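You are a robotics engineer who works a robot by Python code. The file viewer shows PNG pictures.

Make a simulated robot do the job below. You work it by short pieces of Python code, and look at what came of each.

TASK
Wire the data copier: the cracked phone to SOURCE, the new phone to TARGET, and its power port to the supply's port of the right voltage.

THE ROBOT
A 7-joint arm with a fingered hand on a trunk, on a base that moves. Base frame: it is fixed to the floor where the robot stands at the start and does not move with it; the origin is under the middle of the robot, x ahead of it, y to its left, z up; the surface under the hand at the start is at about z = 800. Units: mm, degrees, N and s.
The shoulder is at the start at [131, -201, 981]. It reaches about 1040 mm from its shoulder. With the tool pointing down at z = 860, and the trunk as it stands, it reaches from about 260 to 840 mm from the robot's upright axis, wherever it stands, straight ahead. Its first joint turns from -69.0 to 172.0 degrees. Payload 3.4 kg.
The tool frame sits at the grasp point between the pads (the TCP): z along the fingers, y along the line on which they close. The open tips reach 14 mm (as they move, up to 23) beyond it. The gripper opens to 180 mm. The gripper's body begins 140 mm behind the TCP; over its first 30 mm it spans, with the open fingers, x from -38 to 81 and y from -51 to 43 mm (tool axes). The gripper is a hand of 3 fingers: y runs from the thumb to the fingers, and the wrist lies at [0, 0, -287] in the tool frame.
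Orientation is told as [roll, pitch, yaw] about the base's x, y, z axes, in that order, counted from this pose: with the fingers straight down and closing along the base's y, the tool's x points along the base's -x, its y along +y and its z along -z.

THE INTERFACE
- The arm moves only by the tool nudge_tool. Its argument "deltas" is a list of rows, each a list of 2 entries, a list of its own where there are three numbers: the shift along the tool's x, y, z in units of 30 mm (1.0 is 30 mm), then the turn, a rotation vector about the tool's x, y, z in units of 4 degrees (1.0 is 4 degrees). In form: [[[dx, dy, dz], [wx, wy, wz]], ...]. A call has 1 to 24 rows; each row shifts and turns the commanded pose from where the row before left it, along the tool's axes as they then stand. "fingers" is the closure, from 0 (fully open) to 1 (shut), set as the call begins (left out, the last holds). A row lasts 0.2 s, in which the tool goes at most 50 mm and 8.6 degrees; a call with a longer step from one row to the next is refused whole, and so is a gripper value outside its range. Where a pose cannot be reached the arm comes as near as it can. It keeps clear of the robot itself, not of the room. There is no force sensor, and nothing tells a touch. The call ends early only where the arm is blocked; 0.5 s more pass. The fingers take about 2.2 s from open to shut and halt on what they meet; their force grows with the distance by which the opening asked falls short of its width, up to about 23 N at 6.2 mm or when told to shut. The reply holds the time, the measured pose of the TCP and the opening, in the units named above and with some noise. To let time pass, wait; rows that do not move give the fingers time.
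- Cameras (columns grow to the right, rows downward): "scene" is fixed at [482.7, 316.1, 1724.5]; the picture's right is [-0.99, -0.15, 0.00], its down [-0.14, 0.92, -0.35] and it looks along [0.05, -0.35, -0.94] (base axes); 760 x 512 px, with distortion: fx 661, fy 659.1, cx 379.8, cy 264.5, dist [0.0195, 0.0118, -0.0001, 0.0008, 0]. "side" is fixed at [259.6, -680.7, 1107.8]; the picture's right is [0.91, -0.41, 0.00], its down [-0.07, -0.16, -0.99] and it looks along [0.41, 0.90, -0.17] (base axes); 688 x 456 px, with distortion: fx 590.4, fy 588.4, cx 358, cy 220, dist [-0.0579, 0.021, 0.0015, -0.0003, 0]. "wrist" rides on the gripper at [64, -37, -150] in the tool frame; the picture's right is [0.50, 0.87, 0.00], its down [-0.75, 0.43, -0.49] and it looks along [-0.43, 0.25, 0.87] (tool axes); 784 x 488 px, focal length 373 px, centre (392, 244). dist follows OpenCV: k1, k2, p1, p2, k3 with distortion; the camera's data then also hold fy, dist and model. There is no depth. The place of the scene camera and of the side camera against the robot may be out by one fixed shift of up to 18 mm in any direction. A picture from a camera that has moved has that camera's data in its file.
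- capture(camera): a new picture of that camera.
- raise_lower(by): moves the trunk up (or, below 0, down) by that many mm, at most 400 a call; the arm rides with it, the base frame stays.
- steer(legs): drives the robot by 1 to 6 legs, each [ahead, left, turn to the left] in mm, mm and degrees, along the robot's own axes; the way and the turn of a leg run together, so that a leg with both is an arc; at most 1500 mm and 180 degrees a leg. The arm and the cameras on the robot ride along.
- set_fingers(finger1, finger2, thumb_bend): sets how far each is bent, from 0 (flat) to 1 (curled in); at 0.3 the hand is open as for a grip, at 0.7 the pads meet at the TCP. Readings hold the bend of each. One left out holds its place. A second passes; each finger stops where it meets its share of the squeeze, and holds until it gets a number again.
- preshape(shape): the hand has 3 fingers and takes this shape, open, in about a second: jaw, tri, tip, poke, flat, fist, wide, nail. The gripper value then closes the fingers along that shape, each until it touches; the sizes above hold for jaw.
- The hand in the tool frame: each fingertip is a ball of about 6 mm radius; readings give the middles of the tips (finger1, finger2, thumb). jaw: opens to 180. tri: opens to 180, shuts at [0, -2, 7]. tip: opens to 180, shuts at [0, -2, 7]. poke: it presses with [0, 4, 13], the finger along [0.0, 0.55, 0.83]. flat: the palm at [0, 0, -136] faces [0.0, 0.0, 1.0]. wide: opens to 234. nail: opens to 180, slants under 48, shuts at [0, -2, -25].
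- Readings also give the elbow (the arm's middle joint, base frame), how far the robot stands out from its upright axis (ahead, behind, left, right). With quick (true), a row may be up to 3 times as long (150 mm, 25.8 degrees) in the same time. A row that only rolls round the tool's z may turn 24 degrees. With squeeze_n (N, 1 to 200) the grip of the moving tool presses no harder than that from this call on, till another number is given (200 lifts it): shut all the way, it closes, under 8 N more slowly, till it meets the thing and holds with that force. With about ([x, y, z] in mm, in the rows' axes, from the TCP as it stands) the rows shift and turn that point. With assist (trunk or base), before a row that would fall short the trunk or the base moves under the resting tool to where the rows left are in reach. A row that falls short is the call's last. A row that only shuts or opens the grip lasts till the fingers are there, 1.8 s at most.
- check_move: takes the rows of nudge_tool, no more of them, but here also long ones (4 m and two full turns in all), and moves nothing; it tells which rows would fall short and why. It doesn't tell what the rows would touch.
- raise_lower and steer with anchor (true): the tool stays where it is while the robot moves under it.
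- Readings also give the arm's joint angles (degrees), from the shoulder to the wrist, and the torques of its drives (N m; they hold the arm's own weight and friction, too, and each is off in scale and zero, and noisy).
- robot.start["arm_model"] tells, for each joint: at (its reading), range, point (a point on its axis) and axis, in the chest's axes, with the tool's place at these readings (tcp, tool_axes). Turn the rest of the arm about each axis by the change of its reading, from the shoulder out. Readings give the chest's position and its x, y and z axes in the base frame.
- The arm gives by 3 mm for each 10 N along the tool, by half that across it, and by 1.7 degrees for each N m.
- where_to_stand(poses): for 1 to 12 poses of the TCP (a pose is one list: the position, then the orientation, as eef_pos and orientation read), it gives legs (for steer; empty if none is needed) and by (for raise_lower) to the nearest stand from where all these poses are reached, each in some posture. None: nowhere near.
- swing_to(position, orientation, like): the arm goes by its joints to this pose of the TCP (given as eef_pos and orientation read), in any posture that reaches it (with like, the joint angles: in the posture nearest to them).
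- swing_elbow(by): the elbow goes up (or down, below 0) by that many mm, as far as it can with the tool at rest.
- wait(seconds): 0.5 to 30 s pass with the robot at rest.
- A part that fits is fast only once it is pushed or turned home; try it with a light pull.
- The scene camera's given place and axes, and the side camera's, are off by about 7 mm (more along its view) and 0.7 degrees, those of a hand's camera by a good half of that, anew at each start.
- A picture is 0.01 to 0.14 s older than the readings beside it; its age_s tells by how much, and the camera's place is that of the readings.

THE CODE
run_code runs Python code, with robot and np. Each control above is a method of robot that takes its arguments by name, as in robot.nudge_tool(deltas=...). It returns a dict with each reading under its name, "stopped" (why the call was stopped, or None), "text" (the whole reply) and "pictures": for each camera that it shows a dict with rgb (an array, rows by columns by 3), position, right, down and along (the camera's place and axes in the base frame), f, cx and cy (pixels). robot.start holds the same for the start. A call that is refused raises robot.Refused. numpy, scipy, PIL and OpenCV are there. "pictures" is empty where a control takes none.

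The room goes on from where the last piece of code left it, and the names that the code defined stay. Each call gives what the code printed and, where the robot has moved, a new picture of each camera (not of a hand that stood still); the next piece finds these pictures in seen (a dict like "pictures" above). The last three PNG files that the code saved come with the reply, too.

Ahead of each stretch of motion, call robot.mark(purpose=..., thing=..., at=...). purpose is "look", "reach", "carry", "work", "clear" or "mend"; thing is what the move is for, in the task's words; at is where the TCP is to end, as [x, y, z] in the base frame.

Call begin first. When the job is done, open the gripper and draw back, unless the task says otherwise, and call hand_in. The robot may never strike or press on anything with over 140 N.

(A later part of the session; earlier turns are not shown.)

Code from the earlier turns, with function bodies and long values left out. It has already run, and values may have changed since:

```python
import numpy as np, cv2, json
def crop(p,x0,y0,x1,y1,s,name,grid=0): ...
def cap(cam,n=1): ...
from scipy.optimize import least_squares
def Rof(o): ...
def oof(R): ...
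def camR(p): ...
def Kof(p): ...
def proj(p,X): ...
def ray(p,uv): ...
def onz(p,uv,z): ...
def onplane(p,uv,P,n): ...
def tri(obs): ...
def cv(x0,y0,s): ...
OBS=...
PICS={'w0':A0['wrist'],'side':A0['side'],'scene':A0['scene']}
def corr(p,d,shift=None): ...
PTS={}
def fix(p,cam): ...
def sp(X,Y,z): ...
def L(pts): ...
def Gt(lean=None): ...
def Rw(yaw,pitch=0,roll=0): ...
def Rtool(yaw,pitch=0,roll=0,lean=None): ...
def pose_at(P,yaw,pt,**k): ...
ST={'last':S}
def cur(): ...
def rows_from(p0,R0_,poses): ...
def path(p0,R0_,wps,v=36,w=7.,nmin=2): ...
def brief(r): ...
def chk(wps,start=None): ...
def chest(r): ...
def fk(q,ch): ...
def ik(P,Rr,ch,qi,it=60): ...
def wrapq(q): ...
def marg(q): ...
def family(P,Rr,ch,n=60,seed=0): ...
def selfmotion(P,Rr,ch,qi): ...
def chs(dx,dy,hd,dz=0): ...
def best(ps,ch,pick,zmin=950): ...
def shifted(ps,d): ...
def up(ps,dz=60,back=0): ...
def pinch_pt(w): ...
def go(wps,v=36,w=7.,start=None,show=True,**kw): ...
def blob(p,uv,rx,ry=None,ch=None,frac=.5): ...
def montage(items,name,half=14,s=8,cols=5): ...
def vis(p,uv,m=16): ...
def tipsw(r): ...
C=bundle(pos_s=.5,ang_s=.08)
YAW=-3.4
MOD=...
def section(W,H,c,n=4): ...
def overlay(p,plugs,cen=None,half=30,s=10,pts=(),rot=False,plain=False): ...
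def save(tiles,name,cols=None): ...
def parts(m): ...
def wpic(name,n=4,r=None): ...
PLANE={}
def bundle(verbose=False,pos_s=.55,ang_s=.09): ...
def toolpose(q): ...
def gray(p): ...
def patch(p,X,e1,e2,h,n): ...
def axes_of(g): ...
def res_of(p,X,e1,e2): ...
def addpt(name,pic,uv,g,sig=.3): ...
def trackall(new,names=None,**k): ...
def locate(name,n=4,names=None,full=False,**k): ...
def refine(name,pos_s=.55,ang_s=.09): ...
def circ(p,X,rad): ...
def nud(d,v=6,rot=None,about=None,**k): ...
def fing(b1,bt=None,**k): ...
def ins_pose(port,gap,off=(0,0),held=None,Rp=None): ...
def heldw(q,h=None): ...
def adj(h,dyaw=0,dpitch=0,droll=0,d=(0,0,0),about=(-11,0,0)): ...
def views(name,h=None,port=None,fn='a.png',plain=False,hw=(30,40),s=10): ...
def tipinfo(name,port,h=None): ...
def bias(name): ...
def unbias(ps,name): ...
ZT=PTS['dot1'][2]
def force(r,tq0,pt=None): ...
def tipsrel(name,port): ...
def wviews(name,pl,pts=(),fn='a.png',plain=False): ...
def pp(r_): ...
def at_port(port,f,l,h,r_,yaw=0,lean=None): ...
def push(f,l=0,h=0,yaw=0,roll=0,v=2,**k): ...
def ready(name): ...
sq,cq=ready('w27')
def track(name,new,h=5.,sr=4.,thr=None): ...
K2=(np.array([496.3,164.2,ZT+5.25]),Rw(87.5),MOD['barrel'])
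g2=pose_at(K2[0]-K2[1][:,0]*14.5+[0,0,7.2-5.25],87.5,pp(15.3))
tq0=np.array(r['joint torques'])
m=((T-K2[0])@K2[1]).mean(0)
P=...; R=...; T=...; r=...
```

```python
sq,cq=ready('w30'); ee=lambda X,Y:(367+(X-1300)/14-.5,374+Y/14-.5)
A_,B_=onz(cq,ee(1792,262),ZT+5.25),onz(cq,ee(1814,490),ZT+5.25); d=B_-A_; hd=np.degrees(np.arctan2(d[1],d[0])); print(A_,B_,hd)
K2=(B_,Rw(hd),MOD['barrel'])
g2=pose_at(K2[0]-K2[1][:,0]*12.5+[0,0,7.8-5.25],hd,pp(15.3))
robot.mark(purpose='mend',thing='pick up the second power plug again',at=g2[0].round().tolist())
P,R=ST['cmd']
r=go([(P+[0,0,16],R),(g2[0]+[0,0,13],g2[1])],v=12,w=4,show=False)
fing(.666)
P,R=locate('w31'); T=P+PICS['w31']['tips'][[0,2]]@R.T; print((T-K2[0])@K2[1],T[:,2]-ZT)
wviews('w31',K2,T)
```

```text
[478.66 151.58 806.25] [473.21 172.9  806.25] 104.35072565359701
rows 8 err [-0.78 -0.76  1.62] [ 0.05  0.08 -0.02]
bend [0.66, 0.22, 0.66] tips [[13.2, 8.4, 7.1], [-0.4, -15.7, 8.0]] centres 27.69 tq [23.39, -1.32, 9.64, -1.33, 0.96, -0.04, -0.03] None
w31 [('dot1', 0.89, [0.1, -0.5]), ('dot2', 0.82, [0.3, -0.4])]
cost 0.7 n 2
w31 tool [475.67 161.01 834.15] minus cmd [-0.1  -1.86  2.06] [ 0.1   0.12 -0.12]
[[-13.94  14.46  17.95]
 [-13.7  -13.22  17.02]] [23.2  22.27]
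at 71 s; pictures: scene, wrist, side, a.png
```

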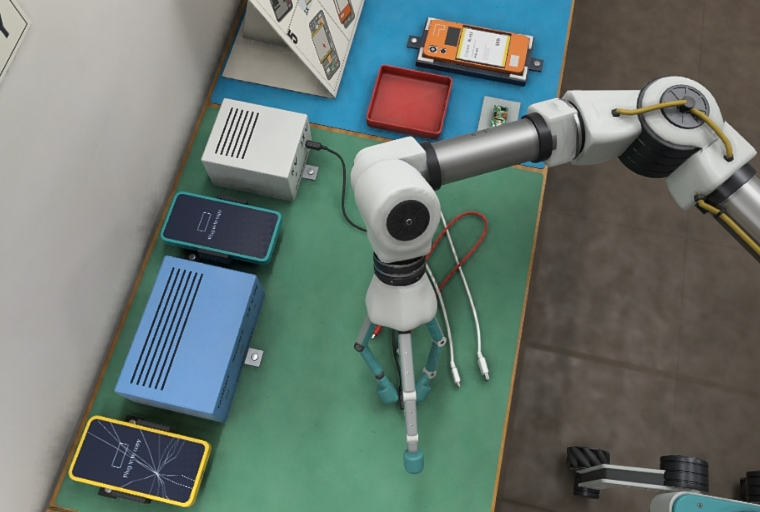

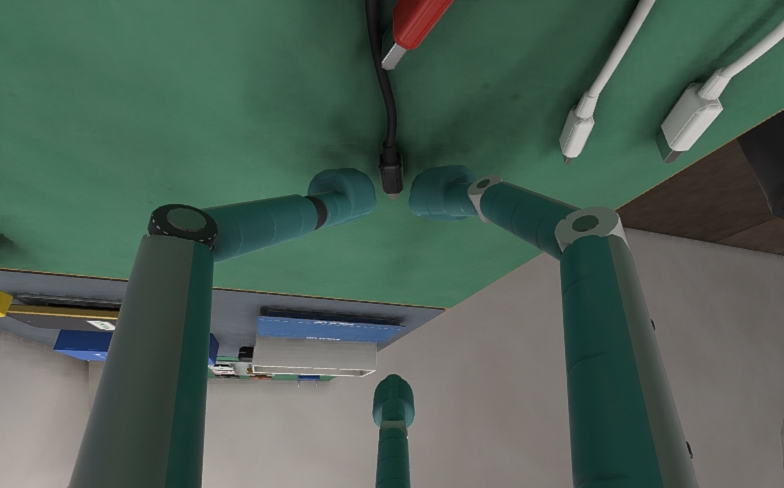

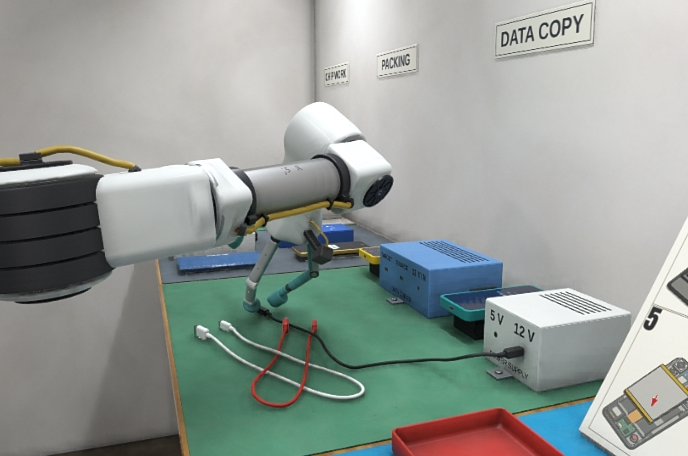

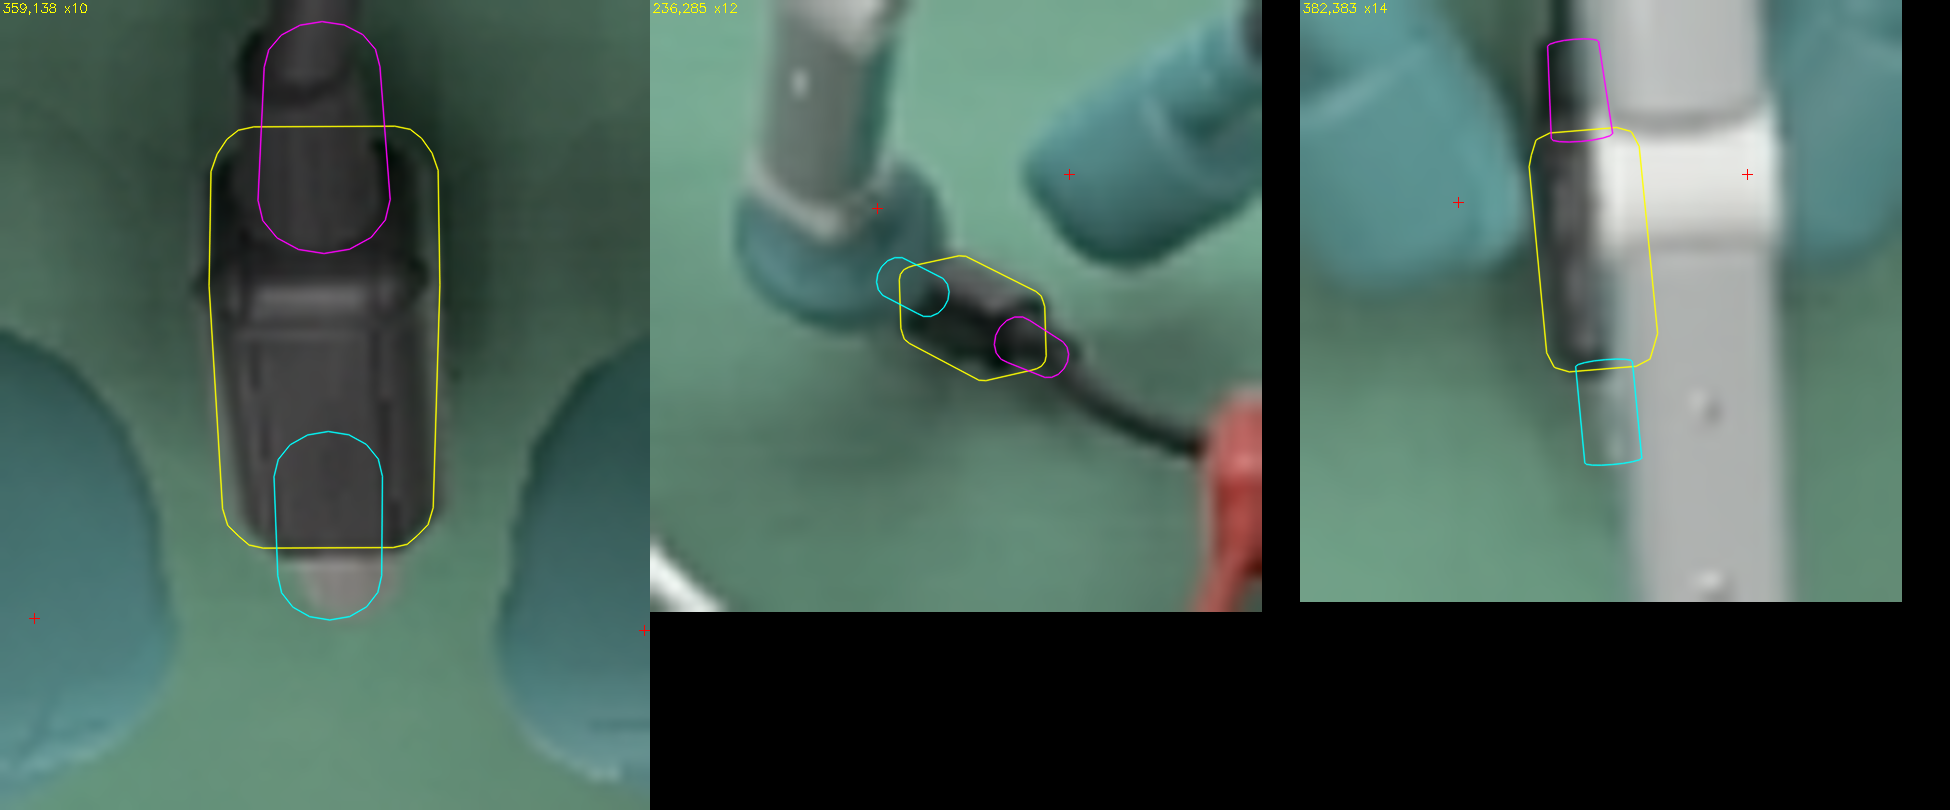

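```python
K2=adj(K2,dyaw=3,d=(.8,.5,0),about=(0,0,0))
g2=pose_at(K2[0]-K2[1][:,0]*13.5+[0,0,7.9-5.25],107.3,pp(15.8))
r=go([unbias(g2,'w31')],v=6)
P,R=locate('w32'); T=P+PICS['w32']['tips'][[0,2]]@R.T; m=((T-K2[0])@K2[1]).mean(0); print(m,T[:,2]-ZT)
if -17.5<m[0]<-10 and abs(m[1])<2 and m[2]<3.7:
    r=fing(.686)
    P,R=locate('w33'); T=P+PICS['w33']['tips'][[0,2]]@R.T; print((T-K2[0])@K2[1])
    save([overlay(C[w],[K2],half=(45,40),s=9) for w in ['w32','w33']],'a.png')
```

```text
rows 5 err [ 0.94 -1.36  0.34] [-0.08 -0.18 -0.34]
{'stopped': None, 'clock': 72.7, 'eef_pos': [476.9, 163.4, 817.6], 'orientation': [18.9, -29.7, 72.1], 'bend': [0.66, 0.22, 0.65], 'fingertips': [[13.2, 8.4, 7.1], [-93.9, 54.1, 2.6], [-0.1, -15.2, 5.4]], 'joint angles': [117.9, 46.6, -94.1, 74.5, -52.2, 84.9, 39.4], 'joint torques': [22.79, -1.9, 8.96, -1.13, 0.7, 0.04, -0.01], 'elbow': [218.5, -173.1, 1011.5]}
w32 [('dot1', 0.89, [0.8, -1.2]), ('dot2', 0.79, [0.7, -1.3])]
cost 1.4 n 2
w32 tool [476.36 163.94 817.99] minus cmd [ 0.4  -0.82  0.72] [-0.01 -0.14 -0.23]
[-12.8   -0.49   2.4 ] [6.98 8.31]
bend [0.68, 0.22, 0.66] tips [[10.5, 3.9, 6.3], [-0.1, -13.7, 6.2]] centres 20.55 tq [23.55, -1.45, 9.15, -1.33, 0.88, 0.11, -0.07] None
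w33 [('dot1', 0.89, [0.9, -1.2]), ('dot2', 0.81, [0.8, -1.3])]
cost 1.9 n 2
w33 tool [476.22 163.61 817.95] minus cmd [ 0.26 -1.15  0.68] [ 0.   -0.08 -0.17]
[[-12.84   8.04   2.42]
 [-12.62 -12.5    2.78]]
at 74 s; pictures: scene, wrist, side, a.png
```

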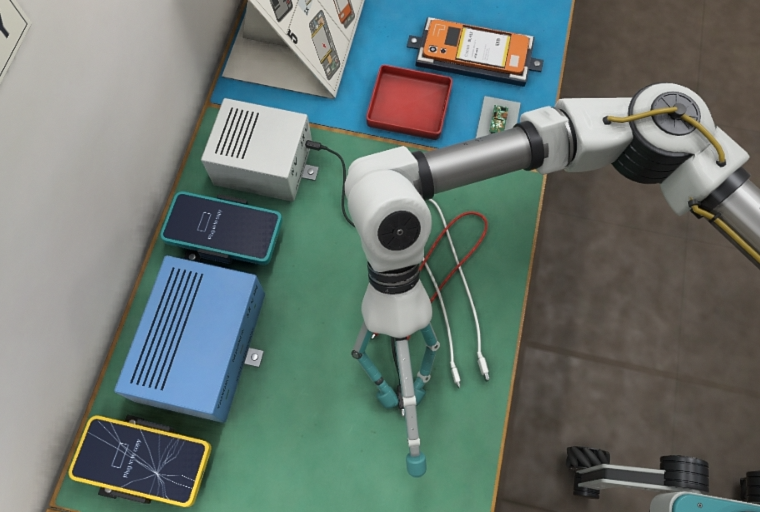

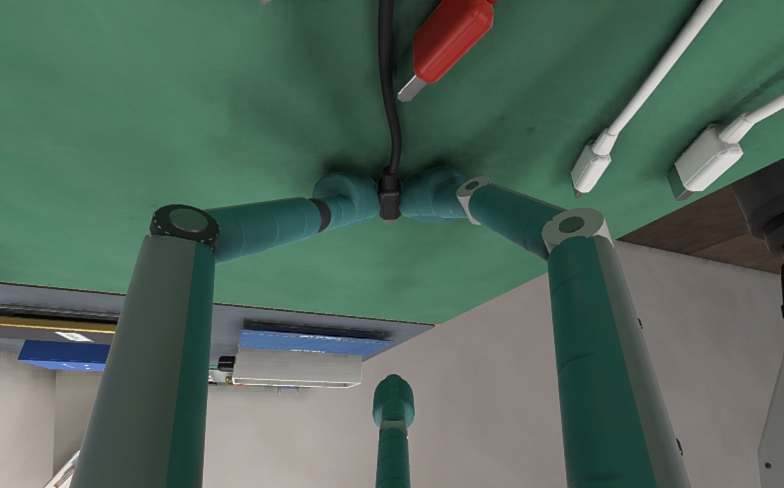

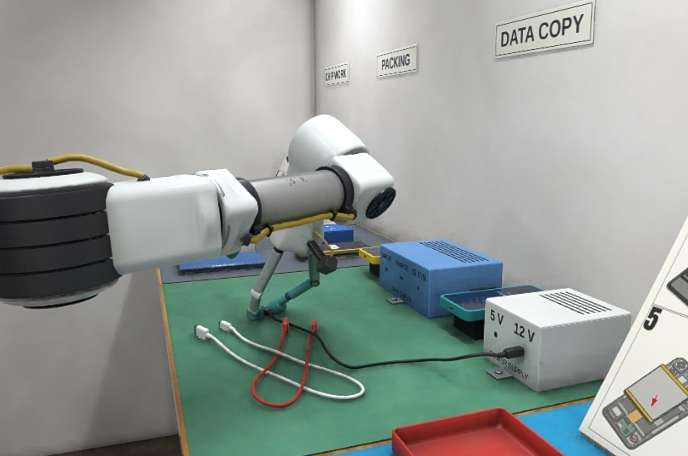

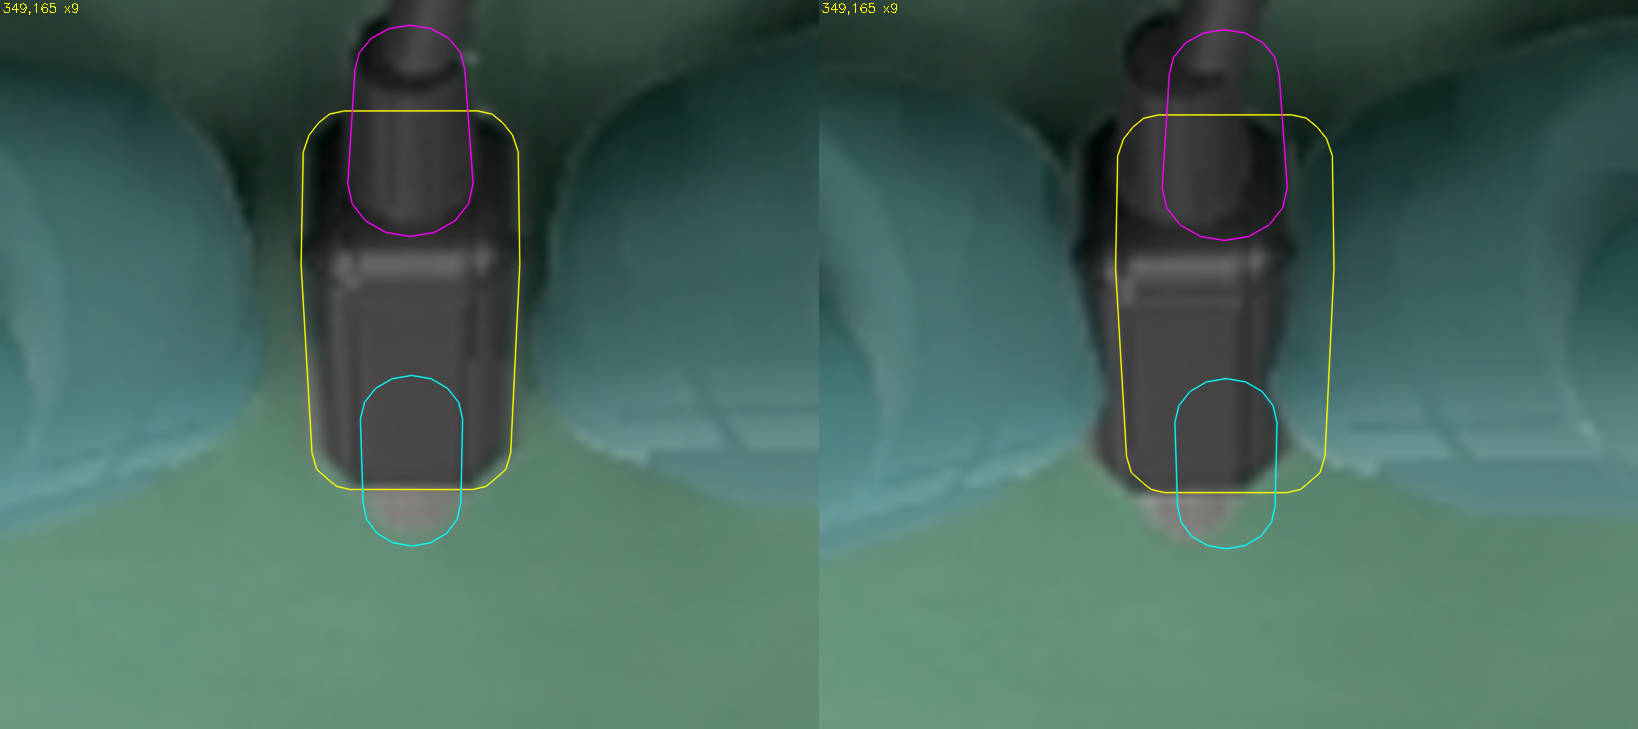

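```python
P3,R3=toolpose(C['w33']); pw=adj(K2,d=(-.4,-1.9,0))
HELD=adj((R3.T@(pw[0]-P3),R3.T@pw[1],MOD['barrel']),d=(.5,1.,.3))
tgt=ins_pose('pin',18)
robot.mark(purpose='carry',thing="black power cable's second plug to the copier's 12 V IN port",at=ins_pose('pin',-9.2)[0].round().tolist())
P,R=ST['cmd']
wps=[(P+[2,-6,45],R),(np.array([520,125,912.]),Rtool(72)),(np.array([595,92,900.]),Rtool(25)),(tgt[0]+[-14,2,12],Rtool(0)),tgt]
chk(wps)
r=go(wps,v=28,w=6.5)
locate('w34'); tipinfo('w34','pin'); views('w34',port='pin')
```

```text
every row is in reach
fingertips at the last pose, as now bent (base frame): [[658.0, 87.0, 842.0], [749.0, 72.0, 911.0], [656.0, 67.0, 842.0]]
rows 21 err [-1.2  -1.88  0.24] [ 0.2   0.03 -0.07]
{'stopped': None, 'clock': 79.4, 'eef_pos': [657.4, 75.0, 852.3], 'orientation': [19.2, -29.6, -38.7], 'bend': [0.68, 0.22, 0.67], 'fingertips': [[10.4, 5.9, 6.5], [-93.9, 54.1, 2.6], [0.1, -11.2, 8.0]], 'joint angles': [138.7, 40.0, -112.3, 79.5, -93.5, 63.2, 164.9], 'joint torques': [23.53, -4.09, 9.26, -3.83, 0.36, -0.22, -0.05], 'elbow': [219.9, -139.1, 1110.4]}
w34 [('pin', 0.99, [-0.9, 0.3]), ('cV', 0.98, [-0.6, 0.1]), ('c12', 0.99, [-0.6, 0.2]), ('cCE', 0.97, [-0.6, 0.3]), ('cDA', 0.92, [-0.5, 0.2]), ('cAR', 0.98, [-0.4, 0.5])]
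cost 4.7 n 6
w34 tool [657.56  75.98 851.88] minus cmd [-1.03 -0.9  -0.18] [ 0.17  0.09 -0.03]
tip: gap 19.00 left -0.94 up -0.22 ypr [-0.03  0.1   0.16]
at 80 s; pictures: scene, wrist, side, a.png
```

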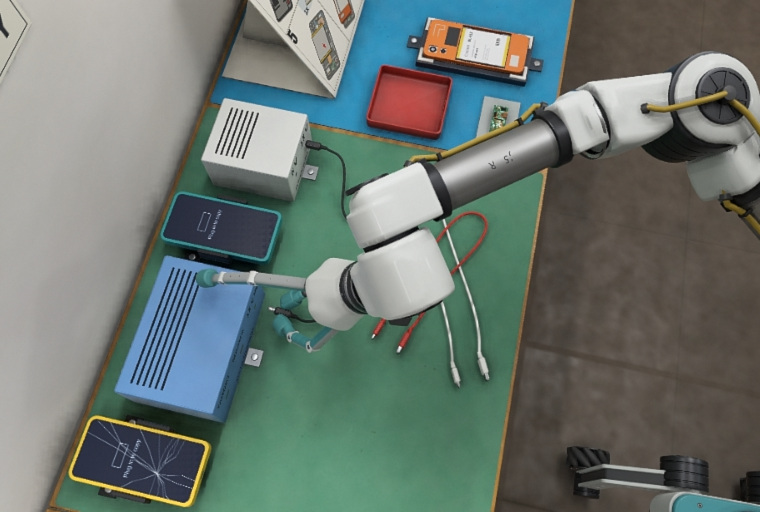

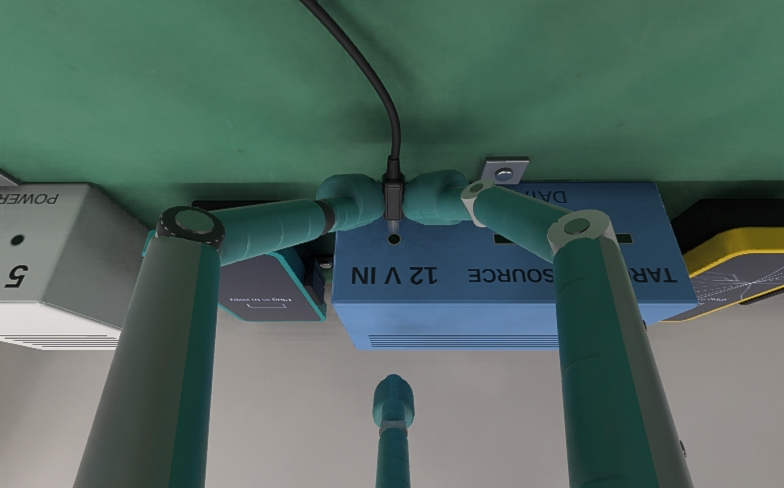

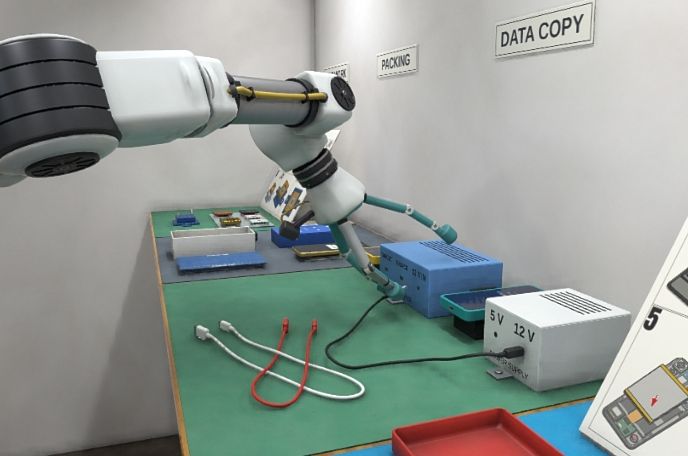

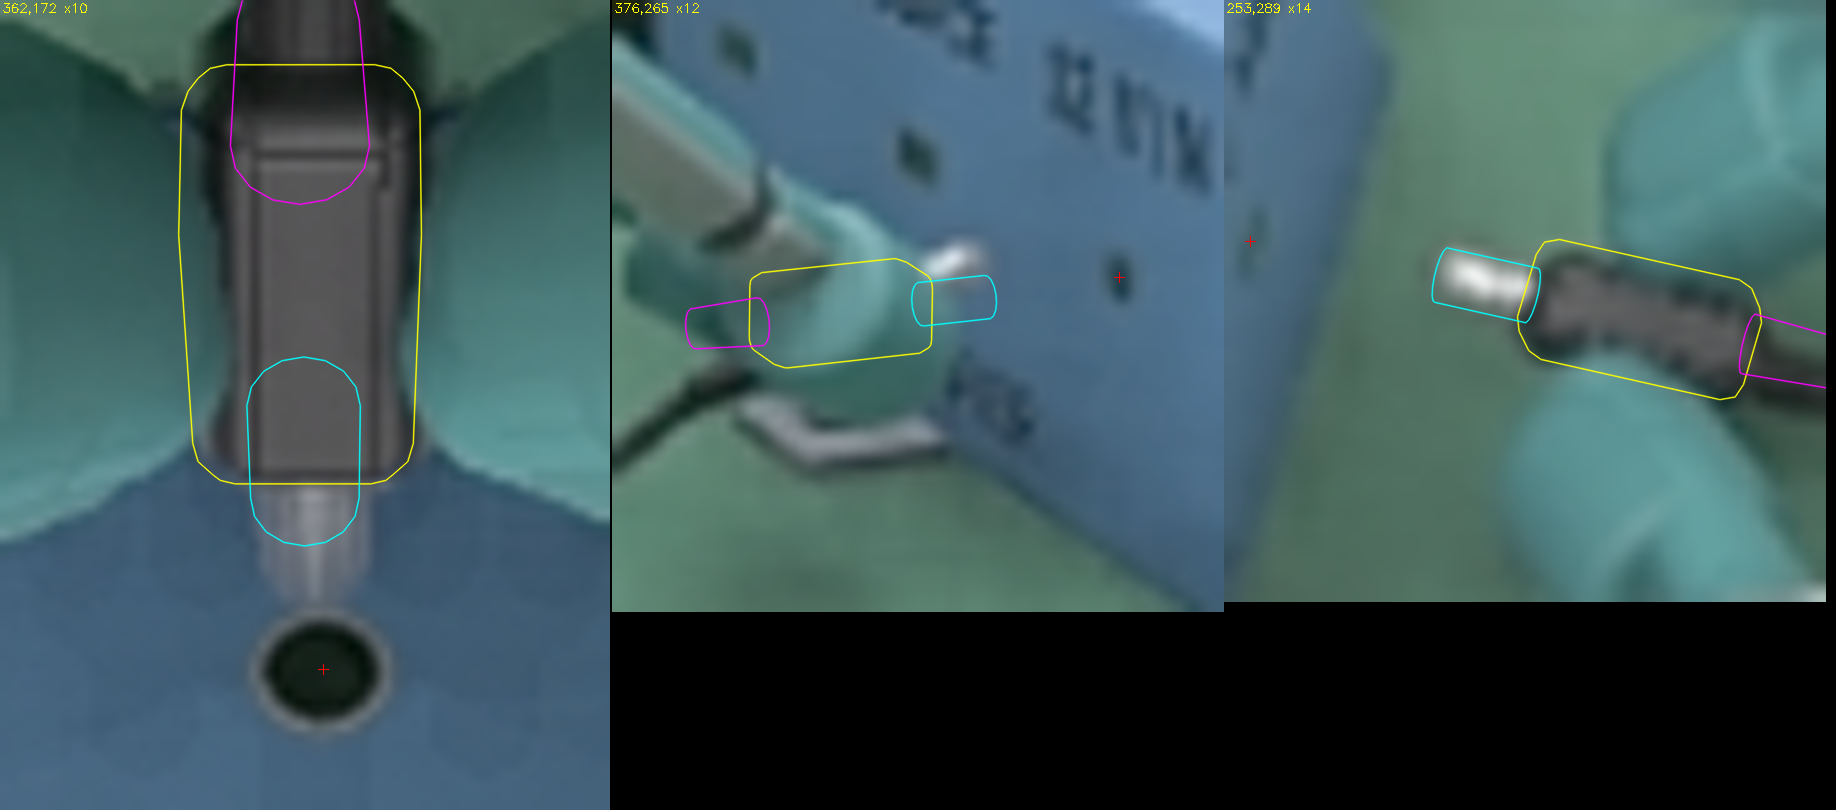

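```python
def fitplug(name,h0,picks,sig=(1.5,1.5,1.5,6,20,4),about=(-12,0,2),world=False):
    sq,cq=ready(name); cams={'w':C[name],'side':sq,'scene':cq}
    def mk(x): return adj(h0,x[3],x[4],x[5],x[:3],about)
    def f(x):
        h=mk(x); P,R,m=h if world else heldw(C[name],h); r=[]
        for pk in picks:
            cam=cams[pk[0]] if pk[0] in cams else C[pk[0]]
            if pk[1]=='pt':      # plug point, uv (None = free), sigma
                uv=proj(cam,P+R@np.array(pk[2],float))[0]; r+=[(uv[i]-pk[3][i])/pk[4] for i in (0,1) if pk[3][i] is not None]
            else:                # extreme of a part along an image direction through a picked pixel
                a,b=parts(m)[pk[2]]; d=np.array(pk[3],float); d/=np.linalg.norm(d)
                r.append(((proj(cam,P+np.r_[a,b]@R.T)@d).max()-np.dot(pk[4],d))/pk[5])
        return np.r_[r,x/np.array(sig)]
    s=least_squares(f,np.zeros(6)); print('fit',s.x,'res',s.fun[:-6].round(1),'sd',np.sqrt(np.diag(np.linalg.inv(s.jac.T@s.jac)))); return mk(s.x)
def cvo(x0,y0,s,off=0): return lambda X,Y:(None if X is None else x0+(X-off)/s-.5,None if Y is None else y0+Y/s-.5)
w_,s_,c_=cvo(362,172,10),cvo(376,265,12,612),cvo(253,289,14,1224)
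HELD=fitplug('w34',HELD,[('w','pt',(9.2,0,0),w_(315,None),.3),('w','pt',(-20,0,3.5),w_(315,115),.6),('w','ext',0,(0,1),w_(315,485),.4),('w','ext',1,(0,1),w_(315,608),.7),
 ('side','pt',(9.2,0,0),s_(975,260),.5),('side','pt',(-31,0,0),s_(697,388),.6),('scene','pt',(9.2,0,0),c_(1442,273),.5),('scene','pt',(-22,0,0),c_(1752,350),.6)])
tipinfo('w34','pin'); views('w34',port='pin',hw=(30,44),s=9)
t=unbias(ins_pose('pin',3),'w34'); chk([t,unbias(ins_pose('pin',-14),'w34')],ST['cmd'])
```

```text
fit [ -1.03   0.51  -2.46   0.38 -20.39  -2.7 ] res [ 0.1 -0.4  1.4 -0.4  0.  -0.1 -0.2  0.2  1.2  0.9 -0.6 -0.   1.7] sd [0.39 0.18 0.29 0.66 1.02 3.37]
tip: gap 20.65 left -0.40 up 4.85 ypr [  0.29 -20.29  -2.53]
every row is in reach
fingertips at the last pose, as now bent (base frame): [[693.0, 84.0, 845.0], [802.0, 65.0, 877.0], [692.0, 64.0, 845.0]]
at 80 s; pictures: scene, wrist, side, a.png
```

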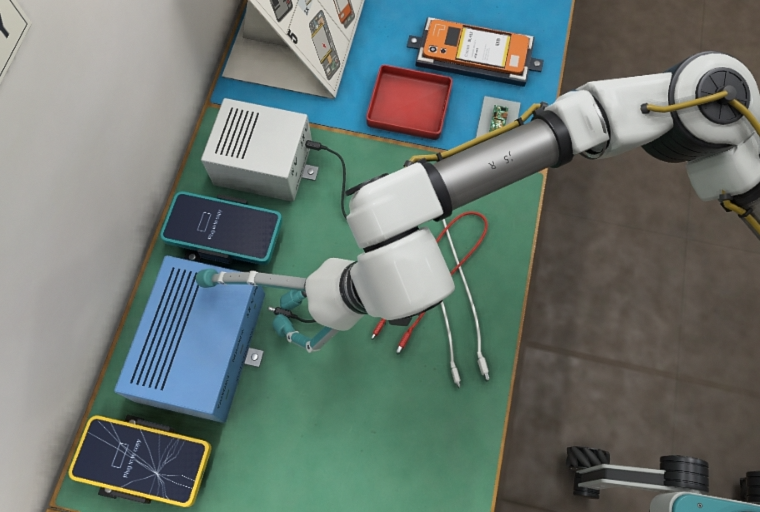

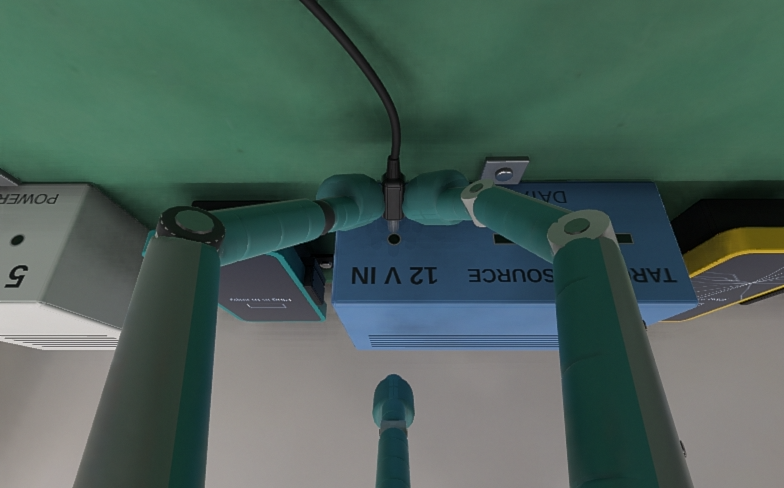

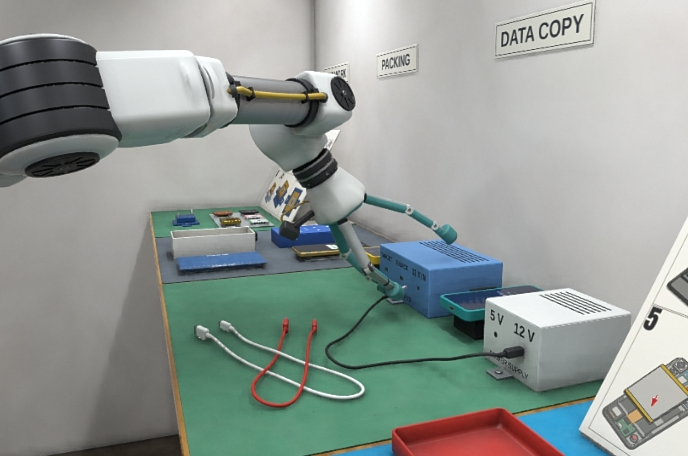

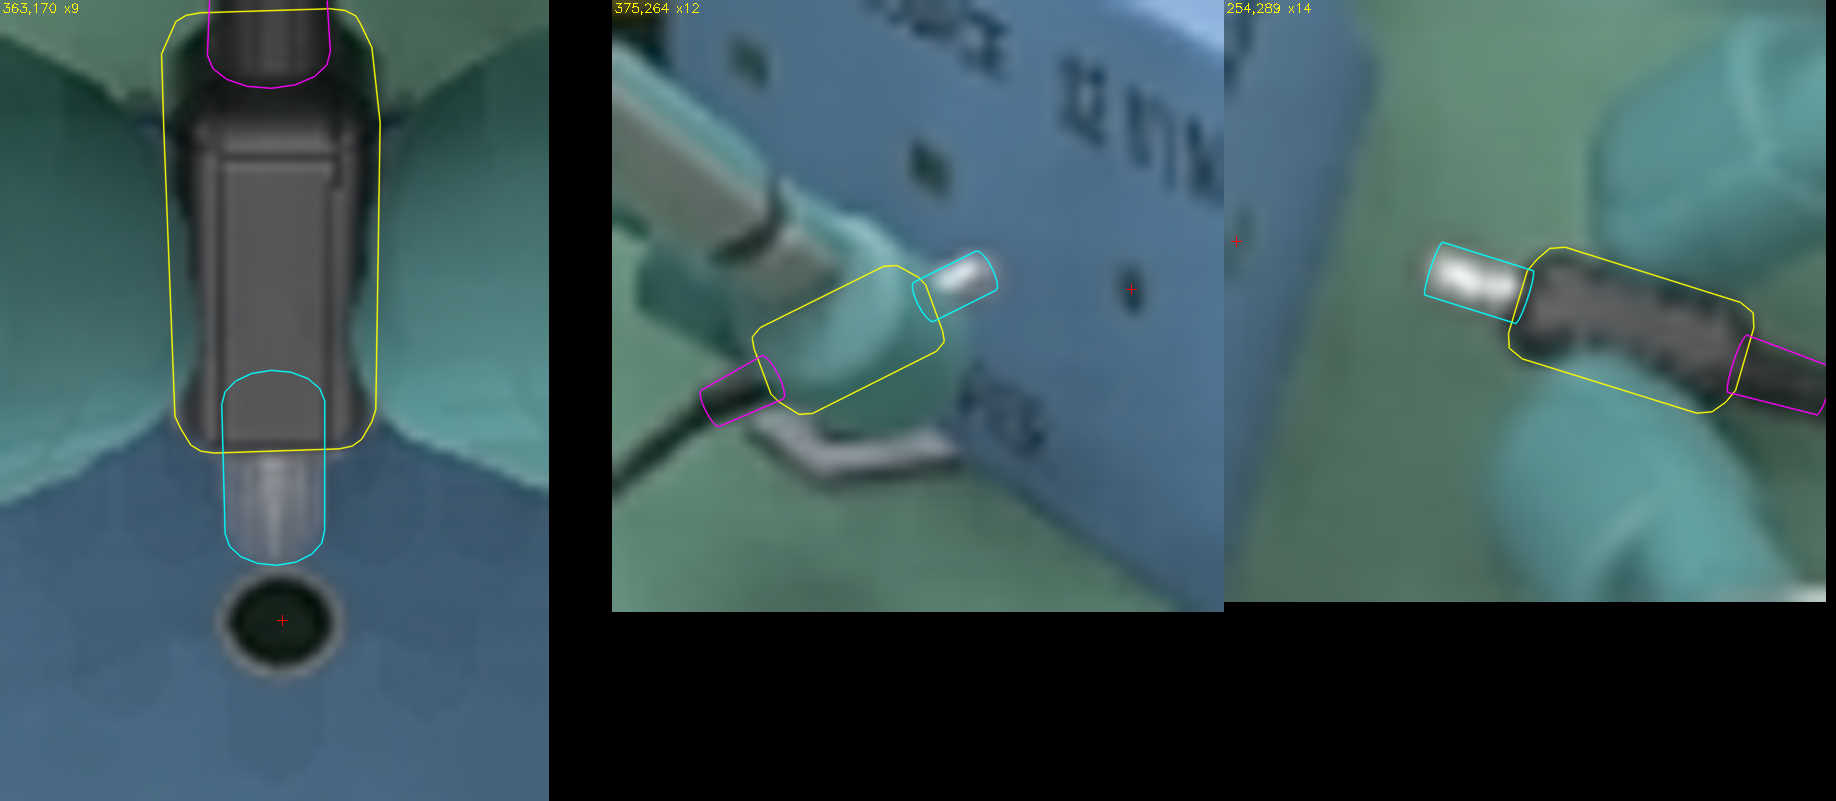

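```python
HELD=adj(HELD,droll=2.7)
r=robot.set_fingers(finger2=.08); ST['last']=r; print(r['fingertips'])
t=unbias(ins_pose('pin',3.5),'w34'); f2=ins_pose('pin',-14); print('f2 tip',f2[0]+f2[1]@np.array(r['fingertips'][1]))
robot.mark(purpose='work',thing="push the power plug into the copier's 12 V IN port",at=ins_pose('pin',-9.2)[0].round().tolist())
if (f2[0]+f2[1]@np.array(r['fingertips'][1]))[2]>890:
    r=go([unbias(ins_pose('pin',9),'w34'),t],v=8,w=5)
    locate('w35'); tipinfo('w35','pin'); views('w35',port='pin',hw=(30,44),s=9)
```

```text
[[8.7, 4.7, 6.6], [-109.7, 63.8, -8.4], [-0.3, -12.3, 6.7]]
f2 tip [816.08  66.87 892.78]
rows 7 err [ 1.42 -1.7   0.66] [ 0.16  0.03 -0.18]
{'stopped': None, 'clock': 82.4, 'eef_pos': [680.5, 74.5, 853.8], 'orientation': [7.1, -12.7, -34.7], 'bend': [0.69, 0.08, 0.67], 'fingertips': [[7.8, 5.0, 6.1], [-109.7, 63.8, -8.4], [-0.3, -12.3, 6.7]], 'joint angles': [132.0, 24.9, -108.9, 43.6, -76.0, 82.5, 140.7], 'joint torques': [27.78, -2.36, 6.84, -3.72, 0.48, -0.18, -0.04], 'elbow': [272.7, -51.9, 1093.5]}
w35 [('ptgt', 0.99, [-0.8, 0.9]), ('cV', 0.98, [-0.2, 0.6]), ('c12', 0.99, [-0.4, 0.6]), ('cCE', 0.98, [-0.8, 0.7]), ('cDA', 0.94, [-1.1, 1.2]), ('cAR', 0.98, [-1.5, 1.0])]
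cost 8.8 n 6
w35 tool [679.37  75.3  853.68] minus cmd [ 0.29 -0.9   0.54] [ 0.1   0.05 -0.12]
tip: gap 2.17 left 0.05 up 0.73 ypr [-0.09 -0.04 -0.06]
at 82 s; pictures: scene, wrist, side, a.png
```

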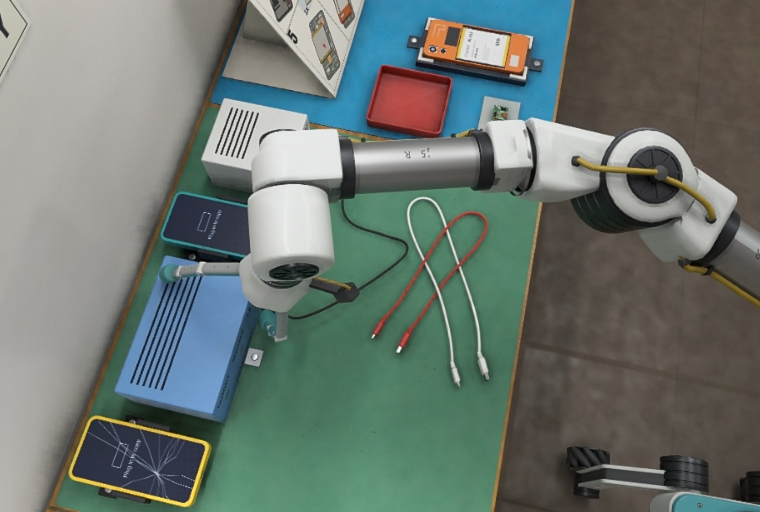

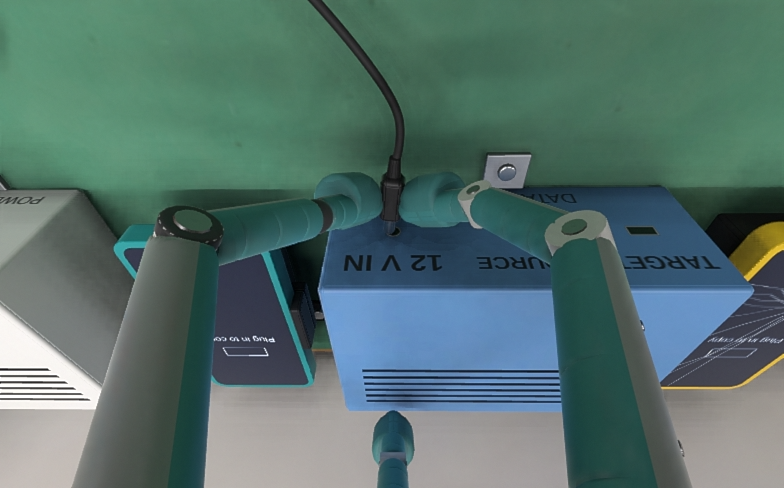

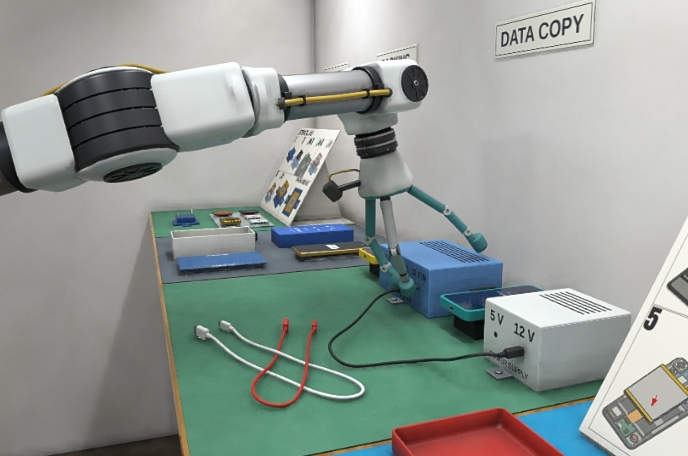

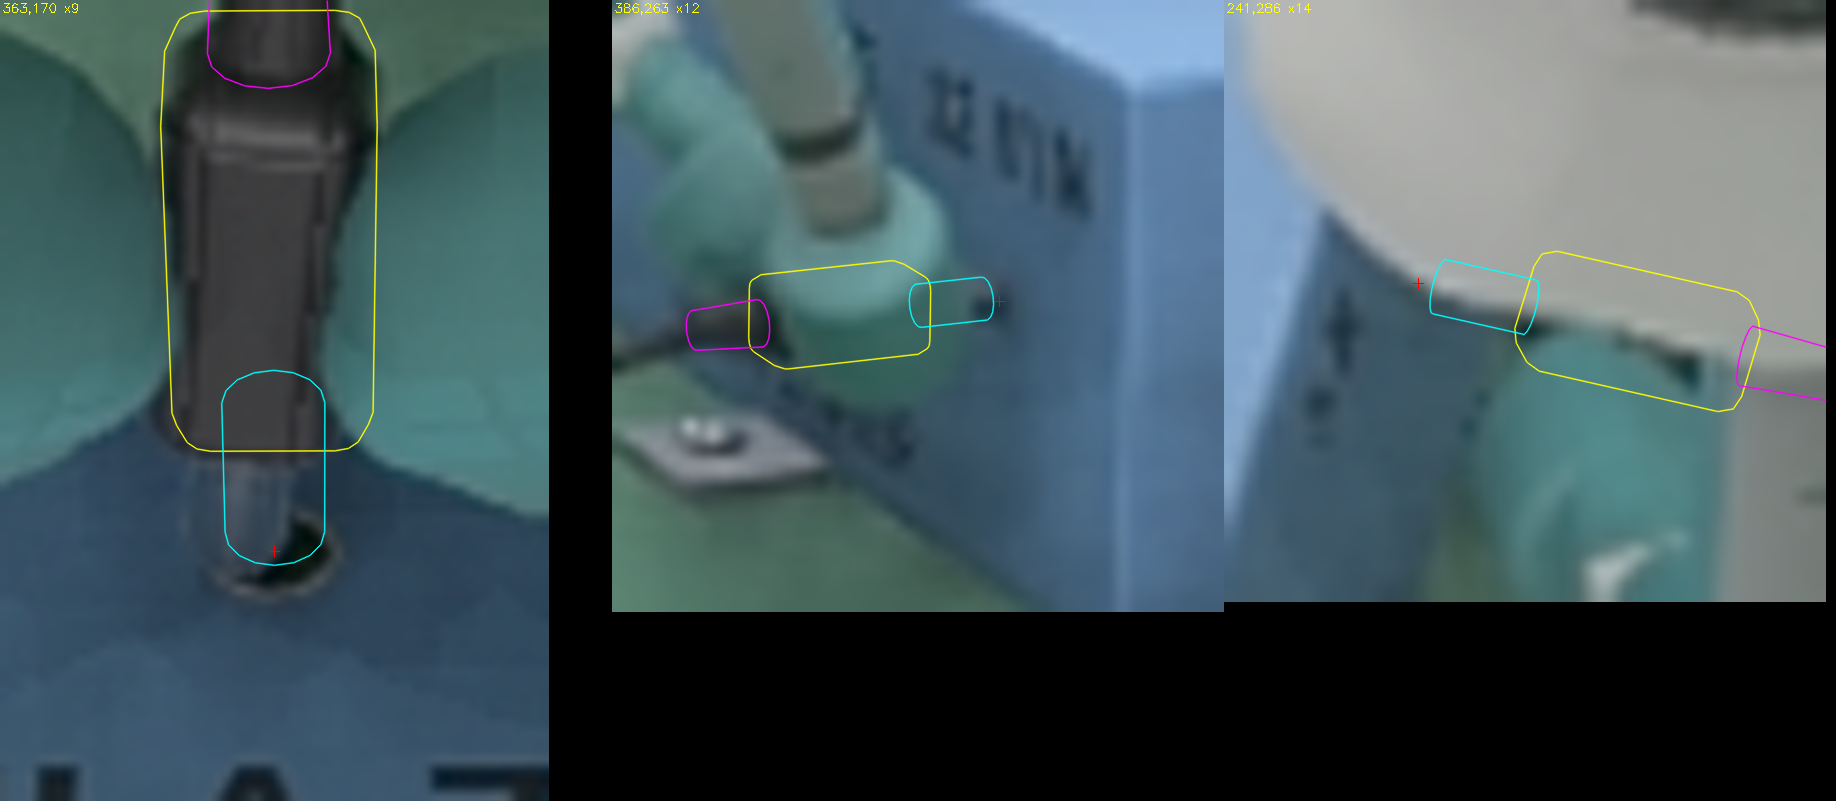

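```python
w_,s_=cvo(363,170,9),cvo(386,263,12,612)
HELD=fitplug('w35',HELD,[('w','pt',(9.2,0,0),w_(238,None),.3),('w','pt',(-20,0,3.5),w_(266,126),.5),('w','ext',0,(0,1),w_(260,462),.4),('w','ext',1,(0,1),w_(238,578),.6),
 ('side','pt',(-31,0,0),s_(692,339),.5)],sig=(.7,1.5,.7,6,6,4),about=(-11,0,4))
tipinfo('w35','pin')
t=unbias(ins_pose('pin',1.8,Rp=Rw(YAW)),'w35')
r=go([t],v=3,w=2.5); tq0=np.array(r['joint torques'])
locate('w36'); tipinfo('w36','pin'); views('w36',port='pin',hw=(30,44),s=9); views('w36',port='pin',hw=(30,44),s=9,plain=True,fn='b.png')
```

```text
fit [ 0.06 -0.72  0.02 -3.76 -2.91  0.55] res [ 0.   0.1 -0.1 -0.3  0.2  0.4 -0.4] sd [0.35 0.19 0.43 0.64 0.96 3.42]
tip: gap 1.98 left -1.97 up 1.78 ypr [-3.85 -2.95  0.49]
rows 3 err [ 0.88 -1.61 -1.32] [ 0.15  0.16 -0.1 ]
{'stopped': None, 'clock': 83.5, 'eef_pos': [680.7, 75.6, 850.8], 'orientation': [5.2, -10.2, -30.4], 'bend': [0.69, 0.08, 0.67], 'fingertips': [[7.8, 5.0, 6.1], [-109.7, 63.8, -8.4], [-0.3, -12.3, 6.7]], 'joint angles': [130.6, 22.0, -108.4, 36.8, -74.4, 86.0, 133.1], 'joint torques': [29.0, -1.86, 5.99, -3.26, 0.54, -0.13, 0.02], 'elbow': [280.4, -30.0, 1090.7]}
w36 [('ptgt', 0.99, [-0.5, 0.2]), ('cV', 0.97, [-0.5, 0.1]), ('c12', 0.98, [-0.6, 0.2]), ('cCE', 0.98, [-0.8, 0.3]), ('cAR', 0.97, [-1.0, 0.5])]
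cost 3.7 n 5
w36 tool [680.07  76.25 851.31] minus cmd [ 0.25 -0.97 -0.81] [ 0.08  0.18 -0.09]
tip: gap 1.86 left -0.07 up -1.38 ypr [ 0.04  0.12 -0.03]
at 84 s; pictures: scene, wrist, side, a.png, b.png
```

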